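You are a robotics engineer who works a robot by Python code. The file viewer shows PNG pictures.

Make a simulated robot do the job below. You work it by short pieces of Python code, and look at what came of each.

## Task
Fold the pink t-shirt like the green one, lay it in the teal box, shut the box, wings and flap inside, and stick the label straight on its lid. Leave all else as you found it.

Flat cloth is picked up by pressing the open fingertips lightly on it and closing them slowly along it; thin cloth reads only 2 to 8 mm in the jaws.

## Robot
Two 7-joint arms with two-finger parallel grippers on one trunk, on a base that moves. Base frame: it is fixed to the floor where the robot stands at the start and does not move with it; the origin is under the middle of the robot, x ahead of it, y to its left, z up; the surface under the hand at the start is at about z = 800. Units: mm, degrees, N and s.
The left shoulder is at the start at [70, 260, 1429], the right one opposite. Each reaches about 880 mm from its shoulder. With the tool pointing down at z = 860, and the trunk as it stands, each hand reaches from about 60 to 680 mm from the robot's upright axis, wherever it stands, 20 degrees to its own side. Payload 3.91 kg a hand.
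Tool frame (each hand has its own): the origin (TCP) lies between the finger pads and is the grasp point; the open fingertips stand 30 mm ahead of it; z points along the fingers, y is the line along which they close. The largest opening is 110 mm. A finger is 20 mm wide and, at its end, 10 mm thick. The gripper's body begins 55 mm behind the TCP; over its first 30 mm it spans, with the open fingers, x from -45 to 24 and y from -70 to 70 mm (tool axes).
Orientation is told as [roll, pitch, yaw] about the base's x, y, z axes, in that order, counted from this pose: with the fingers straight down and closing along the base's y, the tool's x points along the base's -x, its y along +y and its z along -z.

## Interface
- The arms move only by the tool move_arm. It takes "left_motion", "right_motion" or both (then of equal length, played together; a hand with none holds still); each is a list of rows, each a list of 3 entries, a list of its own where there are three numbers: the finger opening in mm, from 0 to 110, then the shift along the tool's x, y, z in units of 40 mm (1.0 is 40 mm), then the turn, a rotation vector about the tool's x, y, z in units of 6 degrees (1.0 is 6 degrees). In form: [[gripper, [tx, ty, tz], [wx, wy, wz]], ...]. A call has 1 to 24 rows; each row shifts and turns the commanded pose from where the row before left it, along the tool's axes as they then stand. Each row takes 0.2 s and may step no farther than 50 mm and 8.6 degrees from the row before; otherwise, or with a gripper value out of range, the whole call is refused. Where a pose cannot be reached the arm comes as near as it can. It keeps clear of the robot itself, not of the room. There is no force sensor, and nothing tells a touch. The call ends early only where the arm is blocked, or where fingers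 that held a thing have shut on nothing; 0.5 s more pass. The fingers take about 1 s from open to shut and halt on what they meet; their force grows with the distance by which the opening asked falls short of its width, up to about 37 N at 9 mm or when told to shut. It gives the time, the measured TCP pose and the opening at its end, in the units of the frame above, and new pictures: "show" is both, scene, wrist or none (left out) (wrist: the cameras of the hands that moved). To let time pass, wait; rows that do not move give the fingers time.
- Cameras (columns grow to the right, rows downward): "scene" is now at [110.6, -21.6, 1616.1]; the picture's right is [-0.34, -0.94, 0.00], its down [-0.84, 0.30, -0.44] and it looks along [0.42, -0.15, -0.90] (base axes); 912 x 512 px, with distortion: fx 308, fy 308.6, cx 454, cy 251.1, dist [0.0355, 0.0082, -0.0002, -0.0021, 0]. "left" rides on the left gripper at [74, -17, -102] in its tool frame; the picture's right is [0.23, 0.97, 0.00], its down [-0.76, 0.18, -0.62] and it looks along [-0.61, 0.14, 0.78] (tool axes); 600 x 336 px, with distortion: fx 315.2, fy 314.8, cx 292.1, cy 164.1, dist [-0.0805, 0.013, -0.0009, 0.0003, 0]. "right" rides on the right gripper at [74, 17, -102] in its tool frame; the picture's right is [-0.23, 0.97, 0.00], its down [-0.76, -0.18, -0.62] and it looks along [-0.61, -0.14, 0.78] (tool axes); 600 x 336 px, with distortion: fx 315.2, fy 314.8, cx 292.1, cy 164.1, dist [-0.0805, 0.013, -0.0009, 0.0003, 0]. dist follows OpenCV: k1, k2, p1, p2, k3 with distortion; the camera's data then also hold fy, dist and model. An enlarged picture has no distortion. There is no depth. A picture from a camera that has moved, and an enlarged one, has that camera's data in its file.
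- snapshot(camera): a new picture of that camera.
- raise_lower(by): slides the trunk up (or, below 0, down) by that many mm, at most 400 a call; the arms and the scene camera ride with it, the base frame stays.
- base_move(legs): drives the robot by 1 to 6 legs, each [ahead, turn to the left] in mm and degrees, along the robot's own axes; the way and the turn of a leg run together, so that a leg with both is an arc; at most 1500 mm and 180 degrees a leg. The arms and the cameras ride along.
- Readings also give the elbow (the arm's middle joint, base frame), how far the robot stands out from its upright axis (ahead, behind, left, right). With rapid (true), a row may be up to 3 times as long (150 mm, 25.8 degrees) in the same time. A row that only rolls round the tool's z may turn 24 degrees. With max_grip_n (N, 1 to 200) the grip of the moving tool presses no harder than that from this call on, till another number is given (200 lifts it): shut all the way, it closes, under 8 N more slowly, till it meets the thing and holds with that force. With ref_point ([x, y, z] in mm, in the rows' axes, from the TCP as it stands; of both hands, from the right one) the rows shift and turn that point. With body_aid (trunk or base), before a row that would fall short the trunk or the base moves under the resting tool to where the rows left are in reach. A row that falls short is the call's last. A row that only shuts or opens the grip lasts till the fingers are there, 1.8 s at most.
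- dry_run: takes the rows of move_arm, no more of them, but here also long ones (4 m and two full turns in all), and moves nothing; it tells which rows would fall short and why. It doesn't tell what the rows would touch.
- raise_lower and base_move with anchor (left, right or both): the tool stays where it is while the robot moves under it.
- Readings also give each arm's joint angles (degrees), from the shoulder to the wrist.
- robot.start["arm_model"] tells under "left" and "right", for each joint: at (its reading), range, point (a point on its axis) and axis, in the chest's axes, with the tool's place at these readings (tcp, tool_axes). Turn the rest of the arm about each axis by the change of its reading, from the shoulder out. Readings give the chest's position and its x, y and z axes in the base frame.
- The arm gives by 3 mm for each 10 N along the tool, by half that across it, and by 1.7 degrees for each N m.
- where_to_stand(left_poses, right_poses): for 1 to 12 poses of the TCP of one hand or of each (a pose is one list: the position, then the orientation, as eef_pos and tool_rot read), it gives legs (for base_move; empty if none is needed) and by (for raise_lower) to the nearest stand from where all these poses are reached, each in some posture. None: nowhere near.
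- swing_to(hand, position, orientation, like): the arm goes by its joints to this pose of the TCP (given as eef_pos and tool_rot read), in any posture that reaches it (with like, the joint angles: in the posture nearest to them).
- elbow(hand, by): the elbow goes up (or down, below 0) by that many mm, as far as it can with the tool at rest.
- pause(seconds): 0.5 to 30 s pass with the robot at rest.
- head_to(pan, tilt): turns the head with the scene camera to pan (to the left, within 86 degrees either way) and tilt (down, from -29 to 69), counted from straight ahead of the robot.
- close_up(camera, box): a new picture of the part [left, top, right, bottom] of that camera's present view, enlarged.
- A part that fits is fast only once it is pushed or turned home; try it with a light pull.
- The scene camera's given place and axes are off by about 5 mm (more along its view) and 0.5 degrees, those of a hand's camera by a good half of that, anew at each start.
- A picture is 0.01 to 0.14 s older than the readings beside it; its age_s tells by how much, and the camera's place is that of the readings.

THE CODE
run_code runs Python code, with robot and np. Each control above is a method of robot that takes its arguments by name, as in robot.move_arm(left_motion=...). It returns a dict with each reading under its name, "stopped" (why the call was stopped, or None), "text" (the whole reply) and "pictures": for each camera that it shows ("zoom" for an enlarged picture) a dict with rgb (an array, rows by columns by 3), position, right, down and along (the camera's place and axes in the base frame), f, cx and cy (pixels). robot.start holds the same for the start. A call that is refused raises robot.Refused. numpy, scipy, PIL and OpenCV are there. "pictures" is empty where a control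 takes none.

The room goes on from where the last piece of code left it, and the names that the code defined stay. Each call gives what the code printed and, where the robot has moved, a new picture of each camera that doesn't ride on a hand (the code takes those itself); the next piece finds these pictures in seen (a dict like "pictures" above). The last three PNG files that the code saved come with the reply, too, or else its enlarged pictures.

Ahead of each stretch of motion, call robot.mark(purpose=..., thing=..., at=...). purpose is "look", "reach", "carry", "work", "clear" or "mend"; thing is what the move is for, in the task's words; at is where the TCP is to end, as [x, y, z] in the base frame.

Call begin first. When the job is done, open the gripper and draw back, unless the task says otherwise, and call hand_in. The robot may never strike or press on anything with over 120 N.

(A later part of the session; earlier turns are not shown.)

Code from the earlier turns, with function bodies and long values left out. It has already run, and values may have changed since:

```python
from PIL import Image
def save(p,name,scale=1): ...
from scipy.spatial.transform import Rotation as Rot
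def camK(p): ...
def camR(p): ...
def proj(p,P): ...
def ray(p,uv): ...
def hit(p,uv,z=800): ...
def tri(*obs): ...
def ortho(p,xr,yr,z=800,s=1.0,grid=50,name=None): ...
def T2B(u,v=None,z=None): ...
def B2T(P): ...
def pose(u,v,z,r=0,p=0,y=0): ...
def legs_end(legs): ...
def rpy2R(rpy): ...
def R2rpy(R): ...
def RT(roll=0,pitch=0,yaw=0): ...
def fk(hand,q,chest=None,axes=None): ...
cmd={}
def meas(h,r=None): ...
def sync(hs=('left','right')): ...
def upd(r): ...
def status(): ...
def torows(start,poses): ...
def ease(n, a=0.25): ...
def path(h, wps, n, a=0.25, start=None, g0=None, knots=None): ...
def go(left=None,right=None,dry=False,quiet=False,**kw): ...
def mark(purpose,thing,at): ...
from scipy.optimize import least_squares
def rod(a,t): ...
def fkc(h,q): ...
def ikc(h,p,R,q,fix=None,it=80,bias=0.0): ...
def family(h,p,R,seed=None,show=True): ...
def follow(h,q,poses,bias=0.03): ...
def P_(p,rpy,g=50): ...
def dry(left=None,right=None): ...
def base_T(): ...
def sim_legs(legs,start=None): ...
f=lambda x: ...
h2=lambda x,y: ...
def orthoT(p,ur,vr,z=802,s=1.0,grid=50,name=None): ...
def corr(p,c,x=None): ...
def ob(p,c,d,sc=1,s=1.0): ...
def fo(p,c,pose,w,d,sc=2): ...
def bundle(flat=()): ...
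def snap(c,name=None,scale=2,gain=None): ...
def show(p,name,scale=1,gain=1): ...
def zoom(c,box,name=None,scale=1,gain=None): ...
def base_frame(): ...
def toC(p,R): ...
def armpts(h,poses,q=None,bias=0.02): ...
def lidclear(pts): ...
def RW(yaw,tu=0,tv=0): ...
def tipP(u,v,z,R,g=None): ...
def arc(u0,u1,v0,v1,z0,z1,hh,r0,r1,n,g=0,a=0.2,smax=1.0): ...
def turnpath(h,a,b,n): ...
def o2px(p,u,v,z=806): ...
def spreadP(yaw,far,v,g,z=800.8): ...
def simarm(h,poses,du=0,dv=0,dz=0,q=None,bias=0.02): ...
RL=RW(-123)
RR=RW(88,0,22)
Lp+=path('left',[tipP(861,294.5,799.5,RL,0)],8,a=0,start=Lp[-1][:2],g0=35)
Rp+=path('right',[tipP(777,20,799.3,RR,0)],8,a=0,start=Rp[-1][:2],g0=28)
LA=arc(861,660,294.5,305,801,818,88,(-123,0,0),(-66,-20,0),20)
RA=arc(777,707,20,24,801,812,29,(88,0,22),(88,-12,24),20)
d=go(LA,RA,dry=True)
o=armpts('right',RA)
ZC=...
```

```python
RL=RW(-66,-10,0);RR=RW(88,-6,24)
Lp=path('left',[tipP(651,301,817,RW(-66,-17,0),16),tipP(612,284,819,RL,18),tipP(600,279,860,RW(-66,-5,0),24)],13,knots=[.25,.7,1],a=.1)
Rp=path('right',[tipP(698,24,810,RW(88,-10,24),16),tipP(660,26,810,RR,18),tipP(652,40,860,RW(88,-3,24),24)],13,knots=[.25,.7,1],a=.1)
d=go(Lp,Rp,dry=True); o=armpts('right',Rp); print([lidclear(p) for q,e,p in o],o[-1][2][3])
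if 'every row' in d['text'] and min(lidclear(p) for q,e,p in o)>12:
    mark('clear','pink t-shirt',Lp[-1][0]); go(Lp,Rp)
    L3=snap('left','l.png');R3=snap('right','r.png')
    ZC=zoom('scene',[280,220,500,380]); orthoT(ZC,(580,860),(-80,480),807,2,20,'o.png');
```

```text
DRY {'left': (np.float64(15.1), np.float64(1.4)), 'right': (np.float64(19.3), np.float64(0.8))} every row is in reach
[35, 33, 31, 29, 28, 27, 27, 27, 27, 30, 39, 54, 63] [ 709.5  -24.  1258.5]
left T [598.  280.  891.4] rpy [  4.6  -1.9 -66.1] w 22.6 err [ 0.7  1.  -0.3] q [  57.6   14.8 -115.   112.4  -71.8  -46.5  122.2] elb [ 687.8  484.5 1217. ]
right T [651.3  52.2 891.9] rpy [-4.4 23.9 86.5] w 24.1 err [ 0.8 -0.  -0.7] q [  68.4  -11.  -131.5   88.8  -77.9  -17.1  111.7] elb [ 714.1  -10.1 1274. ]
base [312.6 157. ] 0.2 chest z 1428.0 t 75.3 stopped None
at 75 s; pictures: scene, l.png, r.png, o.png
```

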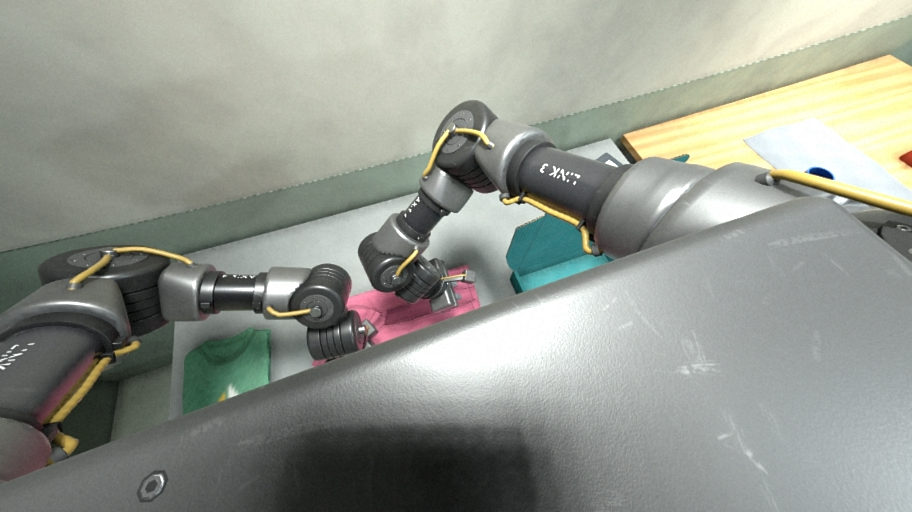

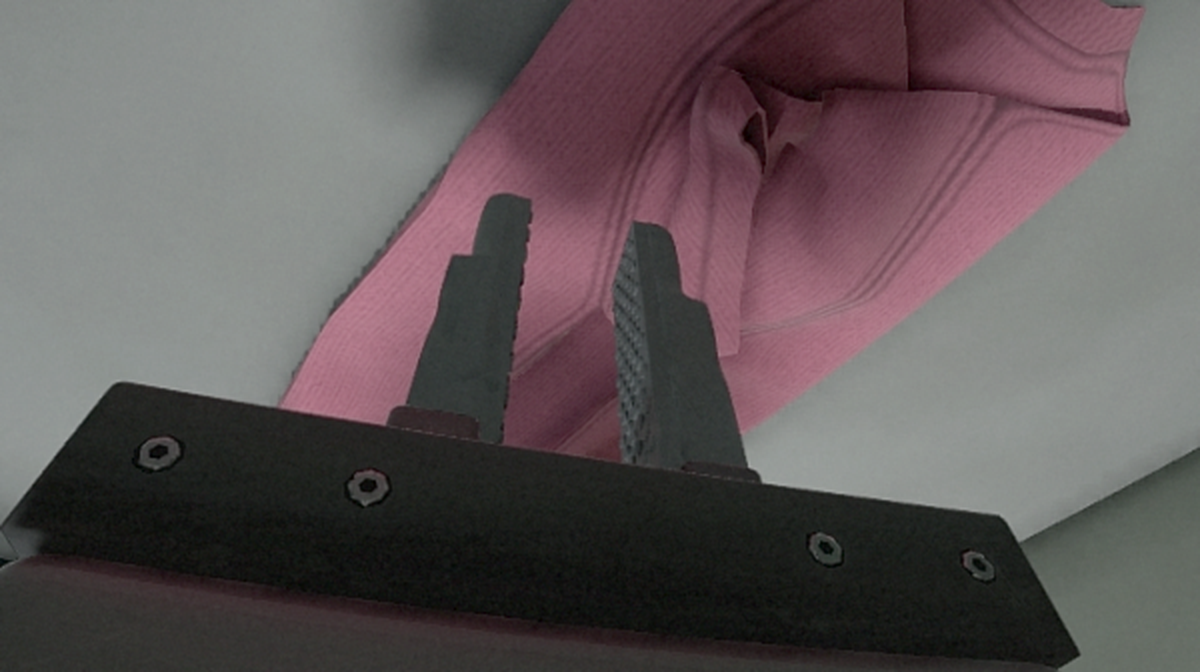

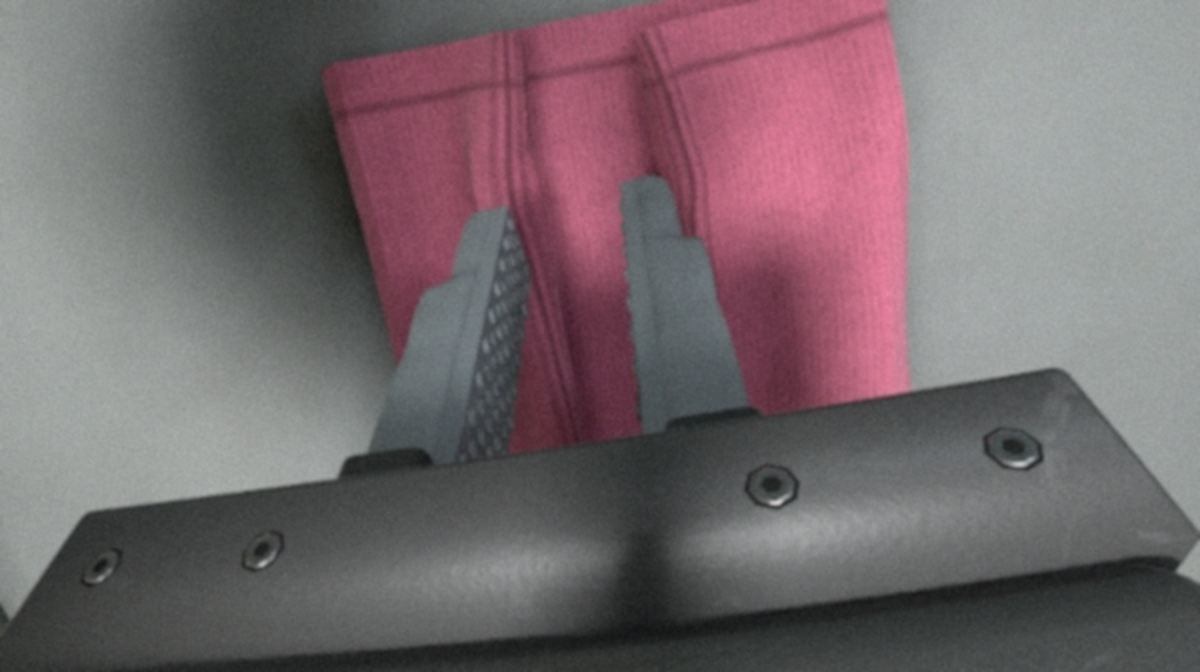

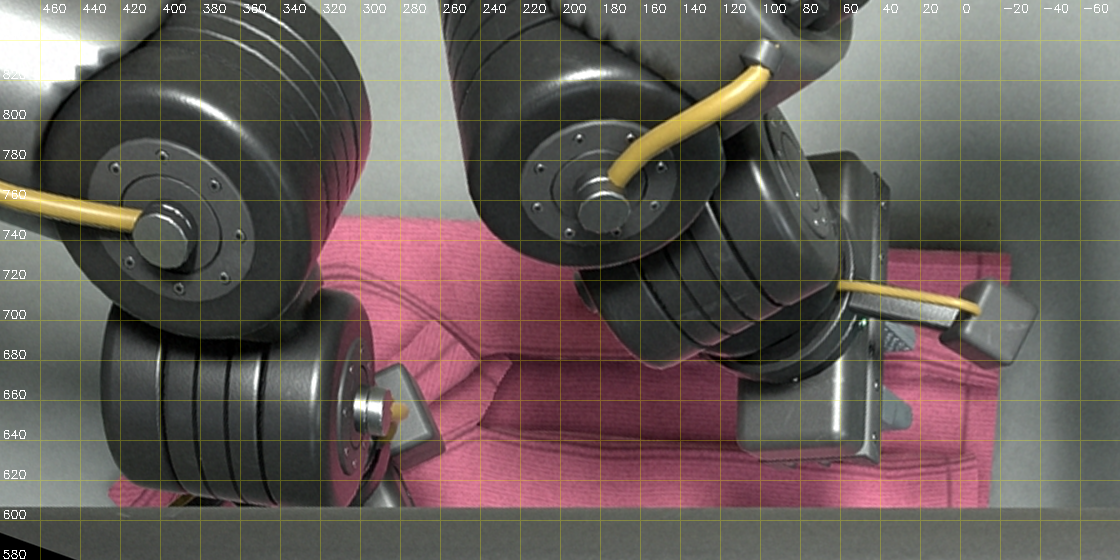

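```python
orthoT(L3,(560,780),(200,440),812,3.5,20,'o.png'); Z5=zoom('left',[280,0,480,200],'zl.png',1.5,2)
for a,b in [((700,263),(736,355))]:
    X,e=tri((ZC,o2px(ZC,*a,807)),(L3,h2(*b))); print(B2T(X),e)
```

```text
[692.2 259.5 830. ] [0.3, 0.3]
at 75 s; pictures: o.png, zl.png
```

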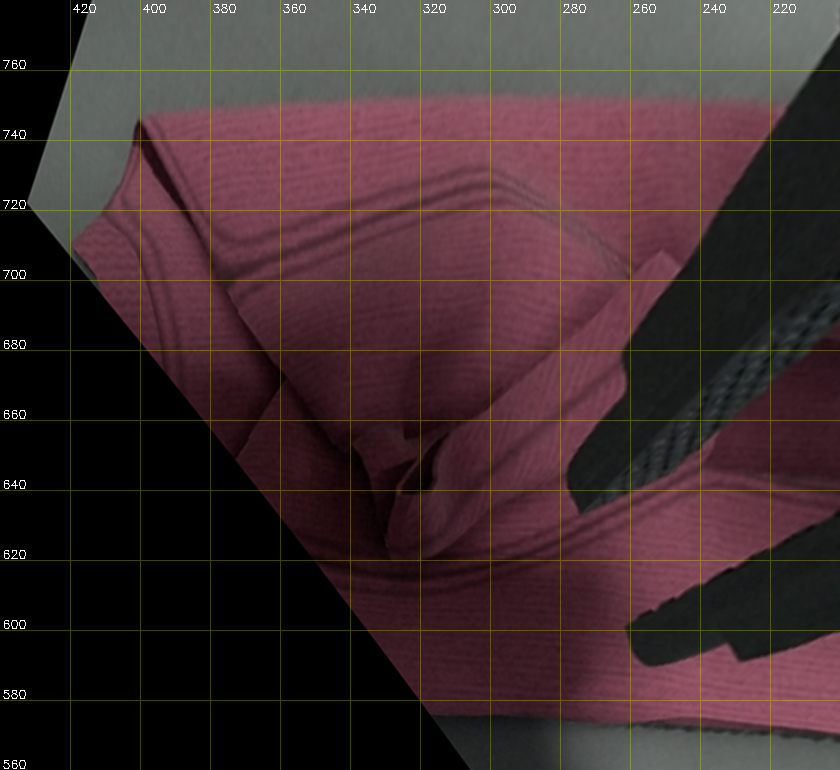

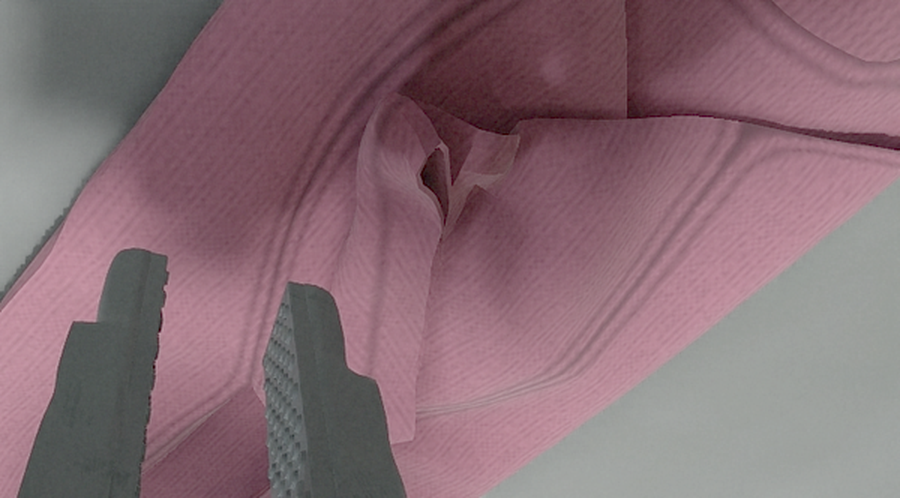

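```python
dirv=np.array([np.sin(np.radians(66)),np.cos(np.radians(66))])
def sp2(g,z=805.0,dh=6.5):
    R=RT(0,0,-66); ax=R[:,0]; t=np.arctan(dh/(g+8))
    R1=Rot.from_rotvec(ax*t).as_matrix()@R
    if R1[2,1]>0: R1=Rot.from_rotvec(-ax*t).as_matrix()@R
    c=np.array([724,316])-dirv*g/2
    return tipP(c[0],c[1],z,R1,g)
Lp=path('left',[tipP(690,302,852,RW(-66,6),30),sp2(30,818),sp2(30)],9,knots=[.6,.85,1])
Lp+=[Lp[-1]]+[sp2(g) for g in np.linspace(30,110,10)[1:]]
Lp+=[Lp[-1]]+path('left',[tipP(676,292,862,RW(-75,0),100)],4,start=Lp[-1][:2],g0=110)
d=go(Lp,dry=True)
if 'every row' in d['text']:
    mark('work','pink t-shirt',Lp[-1][0]); go(Lp)
    L3=snap('left','l.png'); orthoT(L3,(560,780),(180,440),812,3.5,20,'o.png')
```

```text
DRY {'left': (np.float64(23.9), np.float64(2.9))} every row is in reach
left T [676.  292.7 891.8] rpy [  0.   -0.1 -75.1] w 101.8 err [-0.   0.7 -0.2] q [  62.7   19.  -111.1  100.7  -64.3  -30.8   94.5] elb [ 700.9  510.6 1250. ]
right T [651.3  52.2 891.6] rpy [-4.3 24.  86.5] w 24.1 err [ 0.8 -0.  -1. ] q [  68.2  -11.1 -131.5   88.5  -78.   -17.1  111.5] elb [ 712.9   -9.3 1274. ]
base [312.6 157. ] 0.2 chest z 1428.8 t 80.4 stopped None
at 80 s; pictures: scene, l.png, o.png
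```

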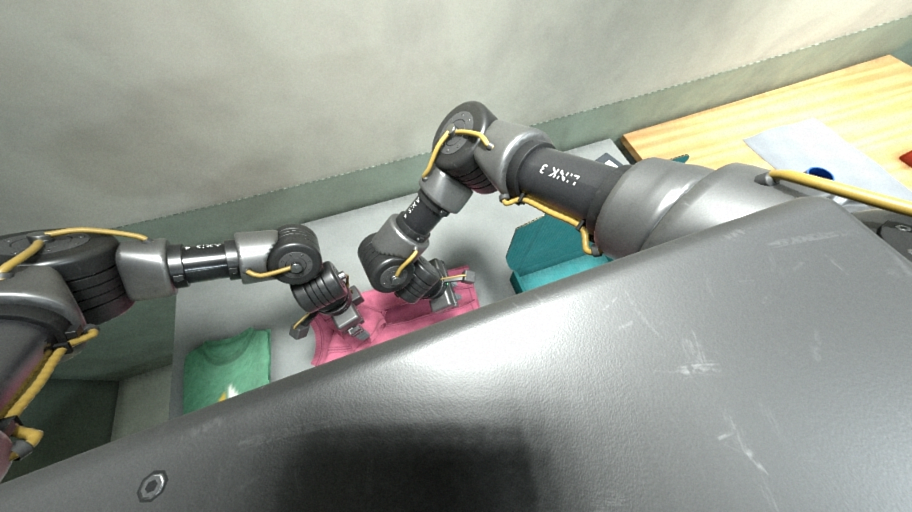

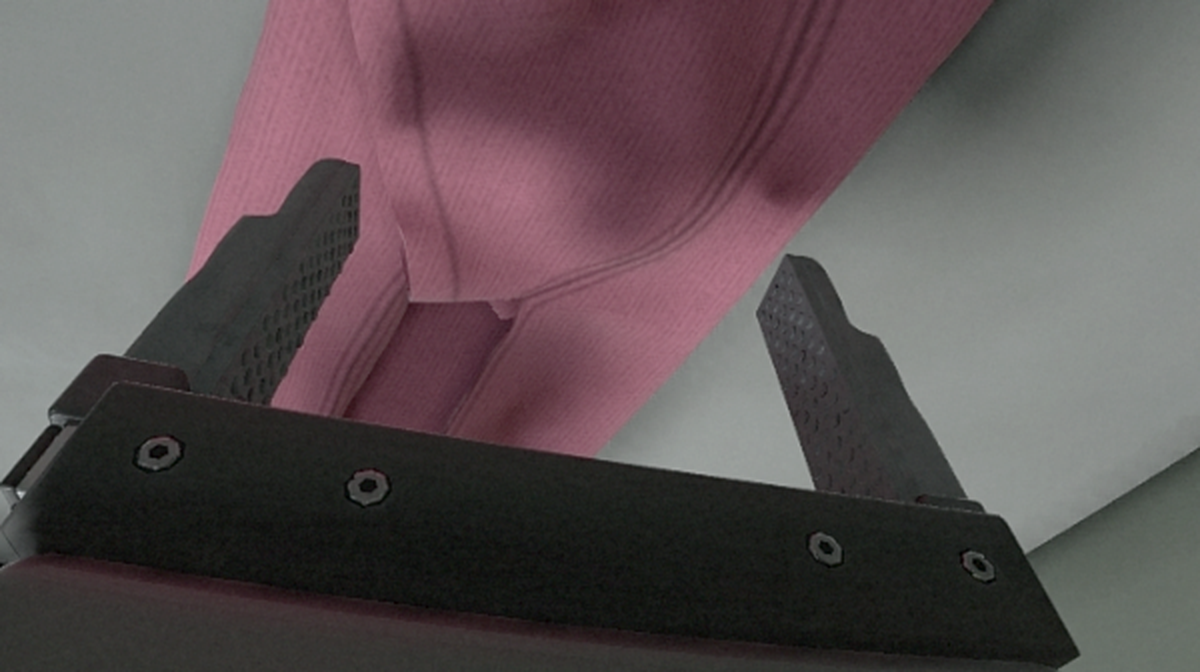

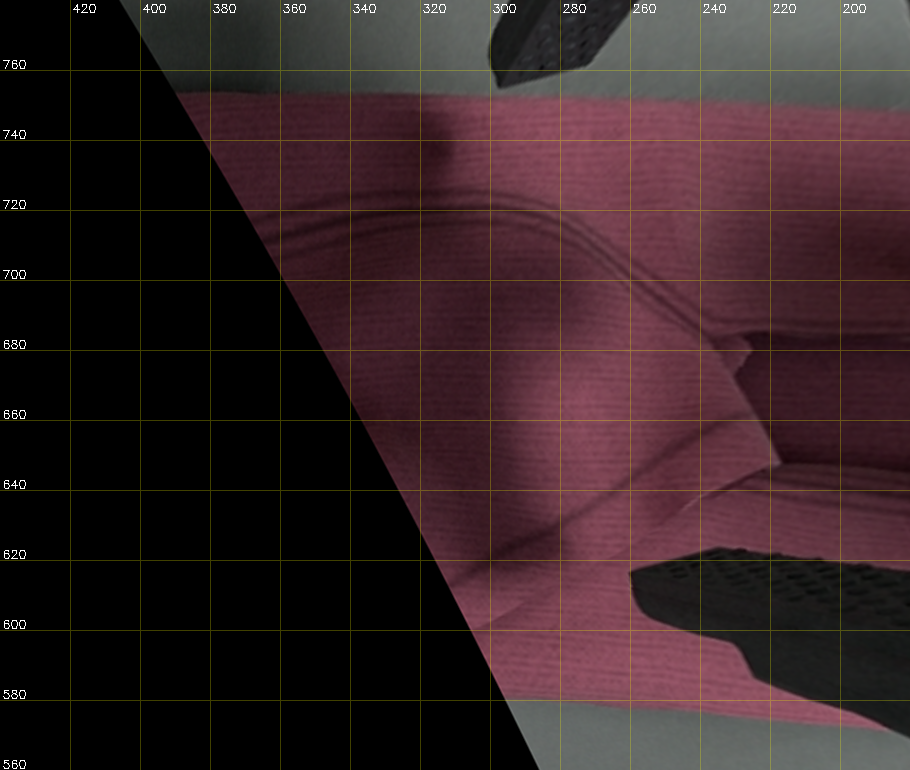

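```python
def segd(a,b,c,d):
    s=np.linspace(0,1,9)[:,None]; P=a+(b-a)*s; Q=c+(d-c)*s
    return np.linalg.norm(P[:,None]-Q[None],axis=2).min()
def caps(pts): return [(pts[1],pts[3],65),(pts[3],pts[4],48),(pts[4],pts[5],52),(pts[5],pts[5]+(pts[7]-pts[5])*.6,48)]
def armclear(p1,p2): return round(min(segd(a,b,c,d)-r-s for a,b,r in caps(p1) for c,d,s in caps(p2)))
def plan(du,dz,tl=-10,tr=-25,tve=(20,0)):
    off=T2B(du,0,dz)
    sl=(cmd['left'][0]+off,cmd['left'][1]); sr=(cmd['right'][0]+off,cmd['right'][1])
    Lp=path('left',[tipP(735,150,870,RW(-130,tl/2),40),tipP(725,-4,830,RW(-177,tl),26)],18,start=sl)
    Rp=path('right',[tipP(600,50,865,RW(135,tr*.7,12),26),tipP(577,10,830,RW(177,tr),26)],18,start=sr,knots=[.5,1])
    LA=arc(725,742,7,368,801,820,150,(-177,tl,0),(-183,tl,tve[0]),12); RA=arc(577,596,21,374,801,820,150,(177,tr,0),(177,tr,tve[1]),12)
    ol=simarm('left',Lp+LA,du,0,dz); orr=simarm('right',Rp+RA,du,0,dz)
    print('du',du,'dz',dz,'err',round(max(e for q,e,p in ol)),round(max(e for q,e,p in orr)))
    print('  lidR',[lidclear(p) for q,e,p in orr][::2],'lidL',min(lidclear(p) for q,e,p in ol),'arms',[armclear(a[2],b[2]) for a,b in zip(ol,orr)][::2])
    print('  ',np.round(ol[17][0]),np.round(orr[17][0]),orr[17][2][3],np.round(ol[-1][0]),np.round(orr[-1][0]))
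    return Lp,Rp,LA,RA
for du,dz in((0,0),(0,-50),(-40,-50),(-70,-80),(-70,-130)): plan(du,dz)
```

```text
du 0 dz 0 err 0 42
  lidR [80, 81, 84, 85, 84, 88, 79, 45, 24, 7, 129, 152, 142, 148, 141] lidL 30 arms [27, 20, 28, 49, 48, 23, -7, -14, 20, 29, 33, 28, 57, 58, 79]
   [ 41. -23. -76.  40. -52. -58. -53.] [  55.   -6. -146.  111.  -84.  -69.   59.] [ 672.7  -50.1 1193.5] [ 44.  43. -90.  92. -34. -22. -66.] [ 21. -23. -98.  57.   5. -79. -85.]
du 0 dz -50 err 0 54
  lidR [52, 60, 76, 89, 97, 110, 107, 105, 31, 32, 113, 142, 132, 97, 132] lidL 30 arms [27, 21, 32, 49, 31, -9, -27, -37, -16, 8, -32, 10, 50, 58, 79]
   [ 46. -23. -78.  47. -70. -57. -34.] [  63.   -8. -147.  122.  -84.  -64.   65.] [ 700.5  -33.2 1188.7] [ 53.  46. -97. 102. -37. -23. -57.] [ 25. -23. -92.  66. -21. -89. -64.]
du -40 dz -50 err 14 41
  lidR [55, 60, 71, 80, 82, 84, 77, 59, 36, 23, 130, 157, 148, 107, 150] lidL 30 arms [27, 22, 34, 57, 52, 29, 0, -16, 29, 37, 42, 3, -34, -65, -82]
   [ 43. -23. -63.  42. -57. -66. -58.] [  66.   -8. -146.  120.  -84.  -63.   63.] [ 669.2  -38.4 1202. ] [  19.  -22.   53.   91.  -63.  -99. -170.] [ 27. -23. -88.  63. -19. -85. -70.]
du -70 dz -80 err 13 40
  lidR [44, 56, 66, 77, 78, 78, 68, 46, 19, 8, 114, 166, 155, 115, 165] lidL 30 arms [27, 23, 38, 62, 59, 38, 16, 4, 46, 42, 54, -3, -27, -64, -74]
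   [ 37. -23. -47.  49. -39. -82. -87.] [  72.   -4. -142.  123.  -80.  -60.   56.] [ 660.8  -56.8 1212.1] [  24.  -23.   53.   90.  -61. -103. -170.] [ 29. -23. -82.  65. -24. -88. -70.]
du -70 dz -130 err 8 50
  lidR [12, 30, 59, 75, 82, 86, 82, 73, 62, 56, 128, 160, 150, 116, 172] lidL 39 arms [27, 24, 42, 63, 54, 30, 7, -16, 12, 21, 1, 40, 64, 64, 79]
   [ 58. -23. -72.  45. -79. -51. -32.] [  81.  -13. -146.  133.  -82.  -55.   73.] [ 665.3   -1.4 1214.7] [ 67.  44. -97. 100. -47. -15. -48.] [ 28. -23. -76.  74. -24. -97. -76.]
at 80 s; pictures: none, as the robot has not moved
```

```python
def emu(legs,dz):
    u,v,h=sim_legs(legs); u0,v0,h0=base_T()
    Rz=Rot.from_euler('z',h-h0,degrees=True).as_matrix(); b0=T2B(u0,v0,0); b1=T2B(u,v,dz)
    fwd=lambda P:(Rz@(P[0]-b0)+b1,Rz@P[1])+tuple(P[2:])
    inv=lambda P:(Rz.T@(P[0]-b1)+b0,Rz.T@P[1])+tuple(P[2:])
    return fwd,inv,(u,v,h)
def simarm2(h,poses,fwd,inv,q=None,bias=0.02):
    out=armpts(h,[inv(P) for P in poses],q,bias)
    return [(q,e,np.array([B2T(fwd((T2B(x),np.eye(3)))[0]) for x in p])) for q,e,p in out]
def halfpath(u0,u1,v0,v1,yaw,tu,tve,n,H=1030):
    return path('left',[tipP(u0+(u1-u0)*.1,v0+8,900,RW(yaw,tu,0),0),tipP(u0+(u1-u0)*.3,v0+35,H,RW(yaw,tu,0),0),tipP(u0+(u1-u0)*.6,(v0+v1)/2+10,950,RW(yaw,tu,tve/2),0),tipP(u1,v1,825,RW(yaw,tu,tve),0),tipP(u1,v1+45,825,RW(yaw,tu,tve),15)],n,start=tipP(u0,v0,801,RW(yaw,tu,0))[:2],g0=0,a=0)
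def plan(legs,dz,tl=-8,tr=-22,vend=235,tve=(15,0)):
    fwd,inv,st=emu(legs,dz)
    sl=fwd(cmd['left']); sr=fwd(cmd['right'])
    Lp=path('left',[tipP(722,110,870,RW(-135,tl/2),40),tipP(725,-4,830,RW(-177,tl),26)],16,start=sl)
    Rp=path('right',[tipP(577,10,830,RW(177,tr),26)],16,start=sr)
    LA=halfpath(725,738,7,vend,-179,tl,tve[0],14); RA=halfpath(577,590,21,vend+5,179,tr,tve[1],14)
    ol=simarm2('left',Lp+LA,fwd,inv); orr=simarm2('right',Rp+RA,fwd,inv)
    print(legs,np.round(st),'dz',dz,'err',round(max(e for q,e,p in ol)),round(max(e for q,e,p in orr)))
    print('  lidR',min(lidclear(p) for q,e,p in orr),'lidL',min(lidclear(p) for q,e,p in ol),'arms',[armclear(a[2],b[2]) for a,b in zip(ol,orr)][::2])
    print('  ',np.round(ol[15][0]),np.round(orr[15][0]),orr[15][2][3],np.round(ol[-1][0]),np.round(orr[-1][0]))
    dry([inv(P) for P in Lp[1::2]+LA],[inv(P) for P in Rp[1::2]+RA])
for legs,dz in(([[-100,-8]],-80),([[-100,-14]],-60),([[-70,-12]],-50),([[-130,-14]],-110),([[-130,-8]],-130)): plan(legs,dz)
```

```text
[[-100, -8]] [213. 164.  -8.] dz -80 err 0 0
  lidR -5 lidL 33 arms [27, 22, 47, 76, 76, 62, 47, 40, 53, 48, 47, 63, 76, 77, 78]
   [  69.  -23. -110.   36.  -65.  -10.  -17.] [  73.    6. -128.  115.  -64.  -53.   14.] [ 594.9 -171.  1222. ] [  69.   35. -108.   95.  -44.  -19.  -30.] [ 43. -23. -88.  66. -80. -69. -18.]
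right hand would fall short: row 21, 22 (row 21: the arm would meet the robot's body; short by 10.0 mm and 0.0 degrees; no clear posture reaches the last pose from here; with body_aid the robot looks for a place from which the rows are in reach)
[[-100, -14]] [214. 169. -14.] dz -60 err 0 0
  lidR 27 lidL 33 arms [28, 29, 55, 81, 85, 80, 69, 59, 60, 62, 60, 74, 76, 77, 78]
   [  71.  -16. -118.   46.  -60.   -7.   -6.] [  71.    5. -126.  108.  -57.  -52.   -1.] [ 554.8 -194.3 1225.7] [  67.   41. -110.   97.  -38.  -22.  -30.] [ 37. -23. -86.  64. -61. -74. -44.]
right hand would fall short: row 20, 21, 22 (row 20: the arm would meet the robot's body; short by 36.0 mm and 0.0 degrees; no clear posture reaches the last pose from here; with body_aid the robot looks for a place from which the rows are in reach)
[[-70, -12]] [243. 164. -12.] dz -50 err 0 0
  lidR -4 lidL 33 arms [27, 23, 40, 63, 70, 64, 55, 50, 53, 43, 34, 54, 76, 77, 73]
   [  69.  -18. -117.   50.  -61.  -11.   -4.] [  68.    4. -129.  111.  -61.  -56.    7.] [ 590.5 -181.4 1218.8] [  65.   40. -111.   99.  -37.  -25.  -30.] [ 37. -23. -91.  65. -67. -73. -32.]
right hand would fall short: row 20, 21, 22 (row 20: the arm would meet the robot's body; short by 38.0 mm and 0.0 degrees; no clear posture reaches the last pose from here; it does with the tool turned by [20.0, -21.0, 8.0] degrees about the base axes; with body_aid the robot looks for a place from which the rows are in reach)
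[[-130, -14]] [184. 172. -14.] dz -110 err 0 0
  lidR 40 lidL 30 arms [28, 32, 70, 102, 103, 90, 73, 58, 59, 67, 74, 76, 76, 77, 78]
   [  77.  -16. -119.   47.  -62.   -1.   -5.] [  78.    5. -124.  111.  -61.  -45.    3.] [ 541.7 -192.3 1225.7] [  75.   41. -111.   99.  -43.  -17.  -26.] [ 32. -23. -68.  68. -63. -87. -59.]
right hand would fall short: row 21, 22 (row 21: the arm would meet the robot's body; short by 32.0 mm and 0.0 degrees; no clear posture reaches the last pose from here; with body_aid the robot looks for a place from which the rows are in reach)
[[-130, -8]] [183. 166.  -8.] dz -130 err 0 10
  lidR 10 lidL 32 arms [27, 25, 61, 92, 89, 69, 51, 42, 55, 69, 70, 76, 76, 77, 78]
   [  72.  -23. -101.   32.  -71.  -12.  -24.] [  82.    6. -126.  119.  -66.  -46.   17.] [ 579.8 -171.1 1226.8] [  76.   35. -108.   95.  -48.  -14.  -27.] [ 56. -23. -93.  71. -84. -54.  -7.]
right hand would fall short: row 22 (row 22: the arm would meet the robot's body; short by 40.0 mm and 0.0 degrees; no clear posture reaches the last pose from here; with body_aid the robot looks for a place from which the rows are in reach)
at 80 s; pictures: scene
```

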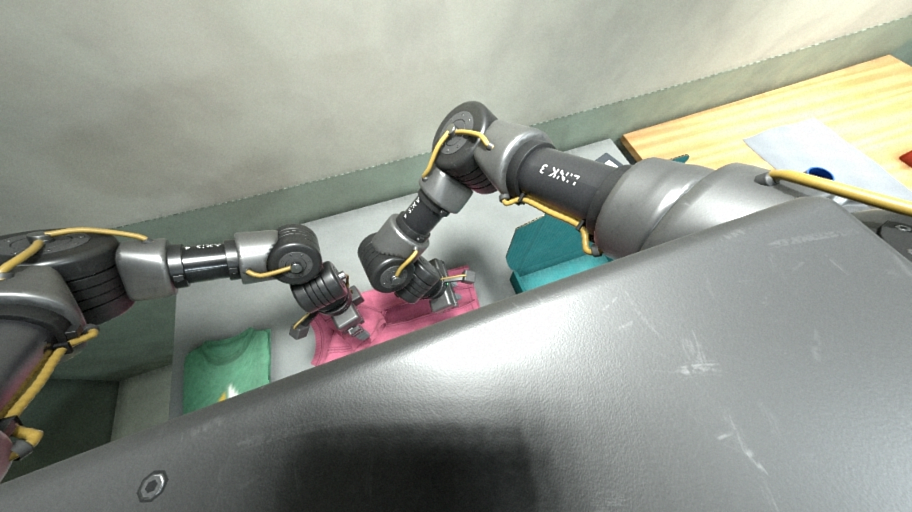

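```python
def legs_to(u,v,h):
    h0=base_T()[2]
    mk=lambda x:[[-60,-8],[-40,float(x[0])],[float(x[1]),0],[-25,float(h-h0+8-x[0])]]
    x=least_squares(lambda x:sim_legs(mk(x))[:2]-[u,v],[-55,-80]).x
    return [[round(a,1),round(t,1)] for a,t in mk(x)]
for (u,v,h),dz,ve in(((200,290,-22),-100,265),((200,320,-27),-110,290),((180,330,-25),-150,300),((220,330,-28),-90,300),((200,370,-32),-130,330)): plan(legs_to(u,v,h),dz,vend=ve,tr=-18)
```

```text
[[-60, -8], [-40, -74.2], [-84.7, 0], [-25, 60.0]] [200. 290. -22.] dz -100 err 59 0
  lidR 87 lidL 33 arms [27, 27, 58, 86, 88, 77, 53, 72, 69, 70, 108, 64, 27, 24, 2]
   [ 59. -23. -43.  16. -46. -63. -69.] [  78.   18. -122.  108.  -49.  -37.  -27.] [ 457.7 -199.6 1236.8] [  11.  -17.   26.  104.  -29. -100. -155.] [  58.  -23. -102.   75.  -77.  -46.  -16.]
left hand would fall short: row 8, 12, 13, 14, 15, 16, 17, 18, 19 (row 8: the arm would meet the robot's body; short by 10.0 mm and 3.0 degrees; another posture of the arm reaches the last pose; with body_aid the robot looks for a place from which the rows are in reach)
right hand would fall short: row 18, 19, 22 (row 18: the arm would meet the other arm; short by 45.0 mm and 0.0 degrees; the last pose is in reach with the trunk moved by -550.0 mm; with body_aid the robot looks for a place from which the rows are in reach)
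[[-60, -8], [-40, -75.6], [-113.5, 0], [-25, 56.4]] [200. 320. -27.] dz -110 err 16 2
  lidR 96 lidL 45 arms [28, 32, 65, 94, 96, 85, 60, 41, 33, 35, 48, 61, 69, 70, 71]
   [  82.  -23. -147.   41.  -42.   23.   22.] [  80.   17. -121.  105.  -48.  -33.  -34.] [ 420.3 -187.2 1238.2] [  78.   44. -120.  109.  -38.  -26.   -9.] [ 45. -23. -83.  71. -84. -63. -34.]
left hand would fall short: row 12, 13, 14, 15, 16, 17, 18, 19, 20 (row 12: the arm would meet the robot's body; short by 52.0 mm and 0.0 degrees; another posture of the arm reaches the last pose; with body_aid the robot looks for a place from which the rows are in reach)
right hand would fall short: row 18, 19 (row 18: the arm would meet the other arm; short by 41.0 mm and 0.0 degrees; no clear posture reaches the last pose from here; it does with the tool turned by [8.0, -29.0, 0.0] degrees about the base axes; with body_aid the robot looks for a place from which the rows are in reach)
[[-60, -8], [-40, -68.8], [-128.5, 0], [-25, 51.6]] [180. 330. -25.] dz -150 err 28 9
  lidR 100 lidL 62 arms [28, 32, 69, 101, 107, 90, 49, 47, 40, 33, 48, 65, 69, 70, 71]
   [  87.  -23. -147.   43.  -39.   26.   23.] [  85.   20. -119.  108.  -51.  -29.  -31.] [ 411.7 -185.2 1231.7] [  82.   44. -115.  108.  -46.  -21.   -8.] [ 59. -23. -92.  76. -84. -47. -20.]
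left hand would fall short: row 8, 12, 13, 14, 15, 16, 17, 18, 19, 20, 21, 22 (row 8: the arm would meet the robot's body; short by 13.0 mm and 4.0 degrees; another posture of the arm reaches the last pose; with body_aid the robot looks for a place from which the rows are in reach)
right hand would fall short: row 18, 19, 20, 22 (row 18: the arm would meet the other arm; short by 41.0 mm and 0.0 degrees; no clear posture reaches the last pose from here; with body_aid the robot looks for a place from which the rows are in reach)
[[-60, -8], [-40, -83.6], [-120.7, 0], [-25, 63.4]] [220. 330. -28.] dz -90 err 20 0
  lidR 94 lidL 49 arms [28, 28, 58, 84, 86, 79, 58, 49, 40, 35, 48, 60, 69, 70, 71]
   [  80.  -23. -147.   42.  -41.   20.   24.] [  77.   19. -122.  105.  -45.  -35.  -38.] [ 420.8 -186.8 1242.3] [  75.   45. -120.  110.  -36.  -30.   -9.] [ 45. -23. -90.  72. -81. -61. -32.]
left hand would fall short: row 12, 13, 14, 15, 16, 17, 18, 19 (row 12: the arm would meet the robot's body; short by 54.0 mm and 0.0 degrees; another posture of the arm reaches the last pose; with body_aid the robot looks for a place from which the rows are in reach)
right hand would fall short: row 18, 19, 22 (row 18: the arm would meet the other arm; short by 40.0 mm and 0.0 degrees; no clear posture reaches the last pose from here; it does with the tool turned by [8.0, -29.0, 0.0] degrees about the base axes; with body_aid the robot looks for a place from which the rows are in reach)
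[[-60, -8], [-40, -77.0], [-162.3, 0], [-25, 52.8]] [200. 370. -32.] dz -130 err 19 0
  lidR 100 lidL 49 arms [29, 34, 71, 102, 107, 95, 53, 46, 39, 39, 49, 66, 69, 70, 71]
   [  82.  -23. -147.   34.  -45.   27.   22.] [  83.   18. -120.  101.  -46.  -26.  -43.] [ 373.9 -160.8 1238.1] [  79.   51. -119.  114.  -41.  -28.   -5.] [ 19. -23. -58.  79. -56. -95. -95.]
left hand would fall short: row 12, 13, 14, 15, 16, 17, 18, 19, 20, 21, 22 (row 12: the arm would meet the robot's body; short by 25.0 mm and 0.0 degrees; another posture of the arm reaches the last pose; with body_aid the robot looks for a place from which the rows are in reach)
right hand would fall short: row 17, 18, 22 (row 17: the arm would meet the other arm; short by 13.0 mm and 0.0 degrees; no clear posture reaches the last pose from here; it does with the tool turned by [10.0, -28.0, 0.0] degrees about the base axes; with body_aid the robot looks for a place from which the rows are in reach)
at 80 s; pictures: scene
```

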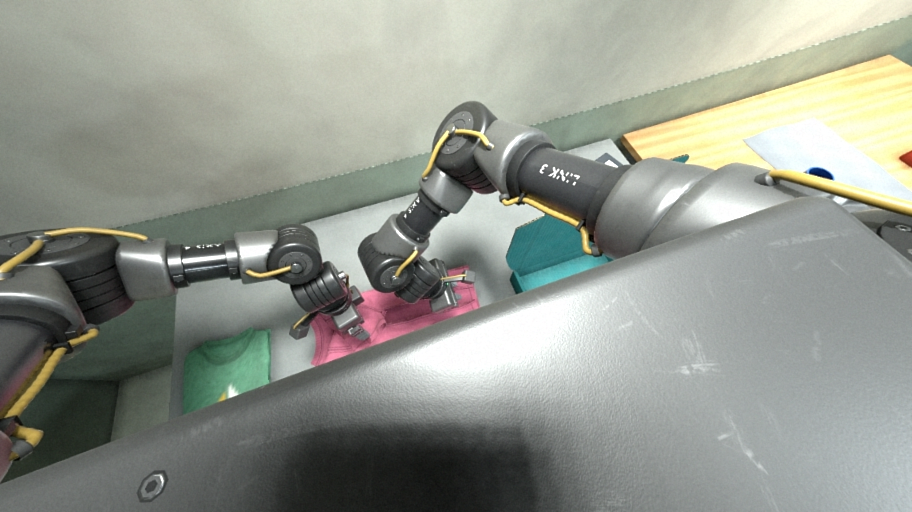

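```python
for legs,dz,tr,ve,tve in(([[-115,-13]],-85,-18,200,(15,0)),([[-115,-13]],-85,-18,235,(15,-12)),([[-115,-13]],-85,-10,235,(15,-5)),([[-115,-10]],-85,-12,235,(15,-5)),([[-115,-13]],-85,-10,265,(10,-15))): plan(legs,dz,tl=-4,tr=tr,vend=ve,tve=tve)
```

```text
[[-115, -13]] [199. 170. -13.] dz -85 err 0 0
  lidR 29 lidL 35 arms [28, 31, 62, 90, 93, 86, 72, 51, 52, 67, 72, 77, 77, 78, 79]
   [  73.  -19. -120.   39.  -61.    4.   -9.] [  75.    6. -124.  109.  -60.  -43.    0.] [ 554.6 -195.4 1229. ] [  72.   34. -110.   92.  -44.  -14.  -24.] [ 53. -23. -98.  68. -78. -51. -14.]
right hand would fall short: row 22 (row 22: the arm would meet the robot's body; short by 32.0 mm and 0.0 degrees; no clear posture reaches the last pose from here; it does with the base -100.0 mm ahead and 0.0 to the left and the trunk moved by -300.0; with body_aid the robot looks for a place from which the rows are in reach)
[[-115, -13]] [199. 170. -13.] dz -85 err 0 0
  lidR 29 lidL 35 arms [28, 31, 62, 90, 93, 86, 72, 51, 53, 67, 73, 77, 78, 80, 82]
   [  73.  -19. -120.   39.  -61.    4.   -9.] [  75.    6. -124.  109.  -60.  -43.    0.] [ 554.6 -195.4 1229. ] [  72.   39. -110.   94.  -44.  -13.  -27.] [  64.  -22. -114.   77.  -56.  -37.  -11.]
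every row is in reach
[[-115, -13]] [199. 170. -13.] dz -85 err 0 0
  lidR 28 lidL 35 arms [29, 32, 57, 79, 77, 65, 48, 27, 28, 43, 54, 59, 63, 65, 66]
   [  73.  -19. -120.   39.  -61.    4.   -9.] [  76.    6. -121.  105.  -60.  -31.   -4.] [ 556.  -198.5 1236. ] [  72.   39. -110.   94.  -44.  -13.  -27.] [ 26. -23. -54.  65. -62. -84. -72.]
right hand would fall short: row 22 (row 22: the arm would meet the robot's body; short by 37.0 mm and 0.0 degrees; no clear posture reaches the last pose from here; with body_aid the robot looks for a place from which the rows are in reach)
[[-115, -10]] [198. 167. -10.] dz -85 err 0 0
  lidR 15 lidL 38 arms [28, 28, 53, 77, 78, 67, 50, 21, 47, 56, 61, 66, 67, 68, 70]
   [ 63. -23. -78.  18. -68. -30. -45.] [  76.    8. -122.  108.  -60.  -36.    0.] [ 570.5 -195.7 1234.1] [  70.   36. -106.   91.  -47.  -13.  -30.] [ 56. -23. -97.  65. -72. -41. -18.]
right hand would fall short: row 22 (row 22: the arm would meet the robot's body; short by 20.0 mm and 0.0 degrees; no clear posture reaches the last pose from here; it does with the base -100.0 mm ahead and 0.0 to the left and the trunk moved by -300.0; with body_aid the robot looks for a place from which the rows are in reach)
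[[-115, -13]] [199. 170. -13.] dz -85 err 0 0
  lidR 28 lidL 35 arms [29, 32, 57, 79, 77, 65, 48, 27, 29, 44, 55, 58, 63, 65, 67]
   [  73.  -19. -120.   39.  -61.    4.   -9.] [  76.    6. -121.  105.  -60.  -31.   -4.] [ 556.  -198.5 1236. ] [  73.   39. -112.   94.  -47.  -15.  -26.] [  59.  -23. -103.   66.  -58.  -31.  -23.]
right hand would fall short: row 22 (row 22: the arm would meet the robot's body; short by 14.0 mm and 0.0 degrees; the last pose is in reach with the trunk moved by -350.0 mm; with body_aid the robot looks for a place from which the rows are in reach)
at 80 s; pictures: scene
```

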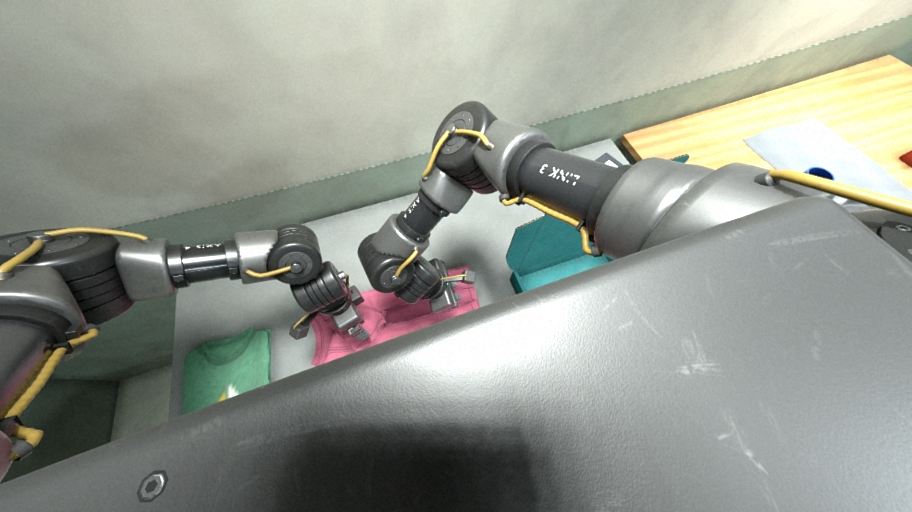

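```python
mark('reach','pink t-shirt',T2B(577,10,860))
r=upd(robot.base_move(legs=[[-115,-13]])); sync(); status()
Lp=path('left',[tipP(700,120,925,RW(-135,-3),40),tipP(725,-2,925,RW(-177,-5),26)],16)
Rp=path('right',[tipP(577,12,925,RW(177,-18),26)],16)
d=go(Lp,Rp,dry=True); ol=armpts('left',Lp);orr=armpts('right',Rp)
print([lidclear(p) for q,e,p in orr],[lidclear(p) for q,e,p in ol],[armclear(a[2],b[2]) for a,b in zip(ol,orr)])
if 'every row' in d['text']:
    go(Lp,Rp)
    L3=snap('left','l.png');R3=snap('right','r.png')
```

```text
left T [587.4 218.7 891.1] rpy [ -0.1  -0.1 -88.1] w 101.8 err [0. 0. 0.] q [  62.7   18.9 -111.1  100.6  -64.3  -30.7   94.4] elb [ 660.   424.8 1250. ]
right T [508.2  -9.8 891.7] rpy [-4.  23.7 73.5] w 24.1 err [0. 0. 0.] q [  68.4  -10.8 -131.3   88.8  -77.7  -17.1  111.4] elb [ 554.   -86.2 1274. ]
base [202.3 167.8] -13.0 chest z 1428.8 t 82.3 stopped None
DRY {'left': (np.float64(27.0), np.float64(6.8)), 'right': (np.float64(6.9), np.float64(7.8))} every row is in reach
[67, 68, 70, 72, 74, 75, 77, 77, 78, 79, 78, 77, 75, 74, 74, 74] [244, 237, 227, 213, 199, 185, 172, 158, 143, 126, 110, 92, 75, 61, 51, 46] [30, 29, 29, 35, 43, 53, 62, 69, 73, 75, 76, 74, 69, 62, 54, 49]
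left T [721.1  -2.5 957.1] rpy [   0.2    4.7 -177. ] w 27.4 err [-1.3 -0.5  1.3] q [  76.9  -17.6 -122.8   47.6  -59.6    4.3   -2.7] elb [ 624.3  192.2 1333. ]
right T [566.6  12.3 957. ] rpy [ -1.   18.1 176.9] w 24.1 err [-1.1  0.3  0.1] q [  77.     4.3 -125.   110.9  -60.4  -42.6    4.1] elb [ 563.1 -187.4 1327. ]
base [202.3 167.8] -13.0 chest z 1429.1 t 86.0 stopped None
at 86 s; pictures: scene, l.png, r.png
```

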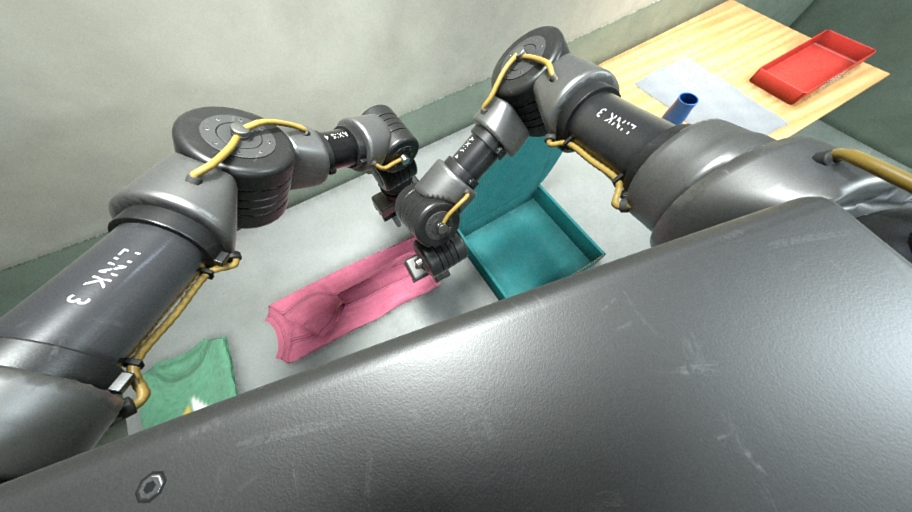

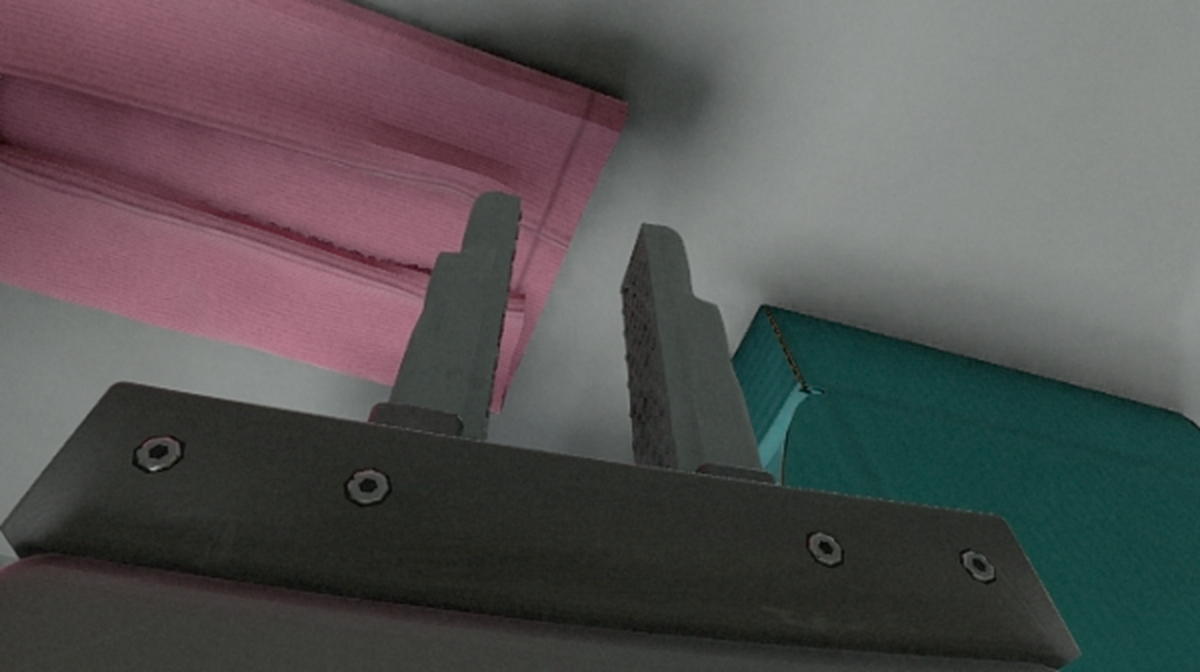

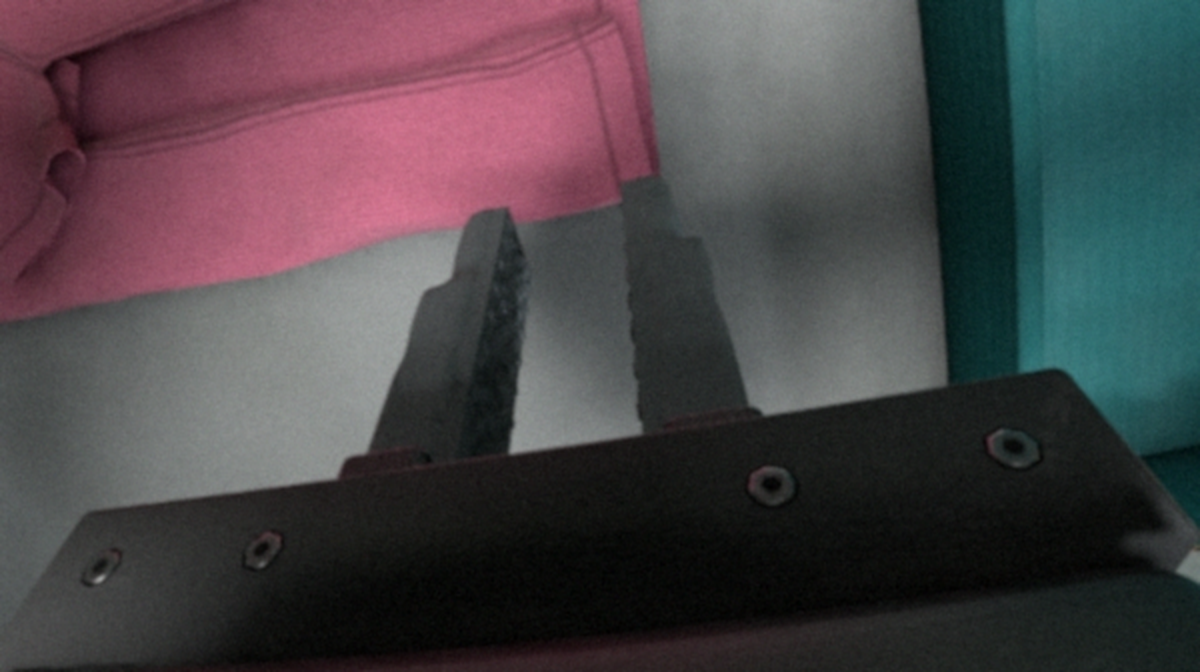

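```python
ZC=zoom('scene',[240,210,480,380]); orthoT(ZC,(520,800),(-80,480),807,2,20,'o2.png');
mark('reach','pink t-shirt',T2B(567,12,872))
r=upd(robot.raise_lower(by=-85)); sync(); status()
L4=snap('left','l.png');R4=snap('right')
Image.fromarray(np.hstack([orthoT(L4,(520,780),(-80,160),806,2.5,20),orthoT(R4,(520,780),(-80,160),806,2.5,20)])).save('o.png')
```

```text
left T [720.6  -2.3 872.4] rpy [   0.3    4.8 -177. ] w 27.4 err [0. 0. 0.] q [  77.   -17.5 -122.8   48.   -59.5    4.3   -2.3] elb [ 625.3  192.4 1248. ]
right T [566.2  12.1 873.3] rpy [ -1.1  18.1 176.9] w 24.1 err [0. 0. 0.] q [  77.2    4.3 -124.8  111.2  -60.7  -42.5    4.5] elb [ 563.1 -187.4 1242. ]
base [202.3 167.8] -13.0 chest z 1343.4 t 87.7 stopped None
at 88 s; pictures: scene, o2.png, l.png, o.png
```

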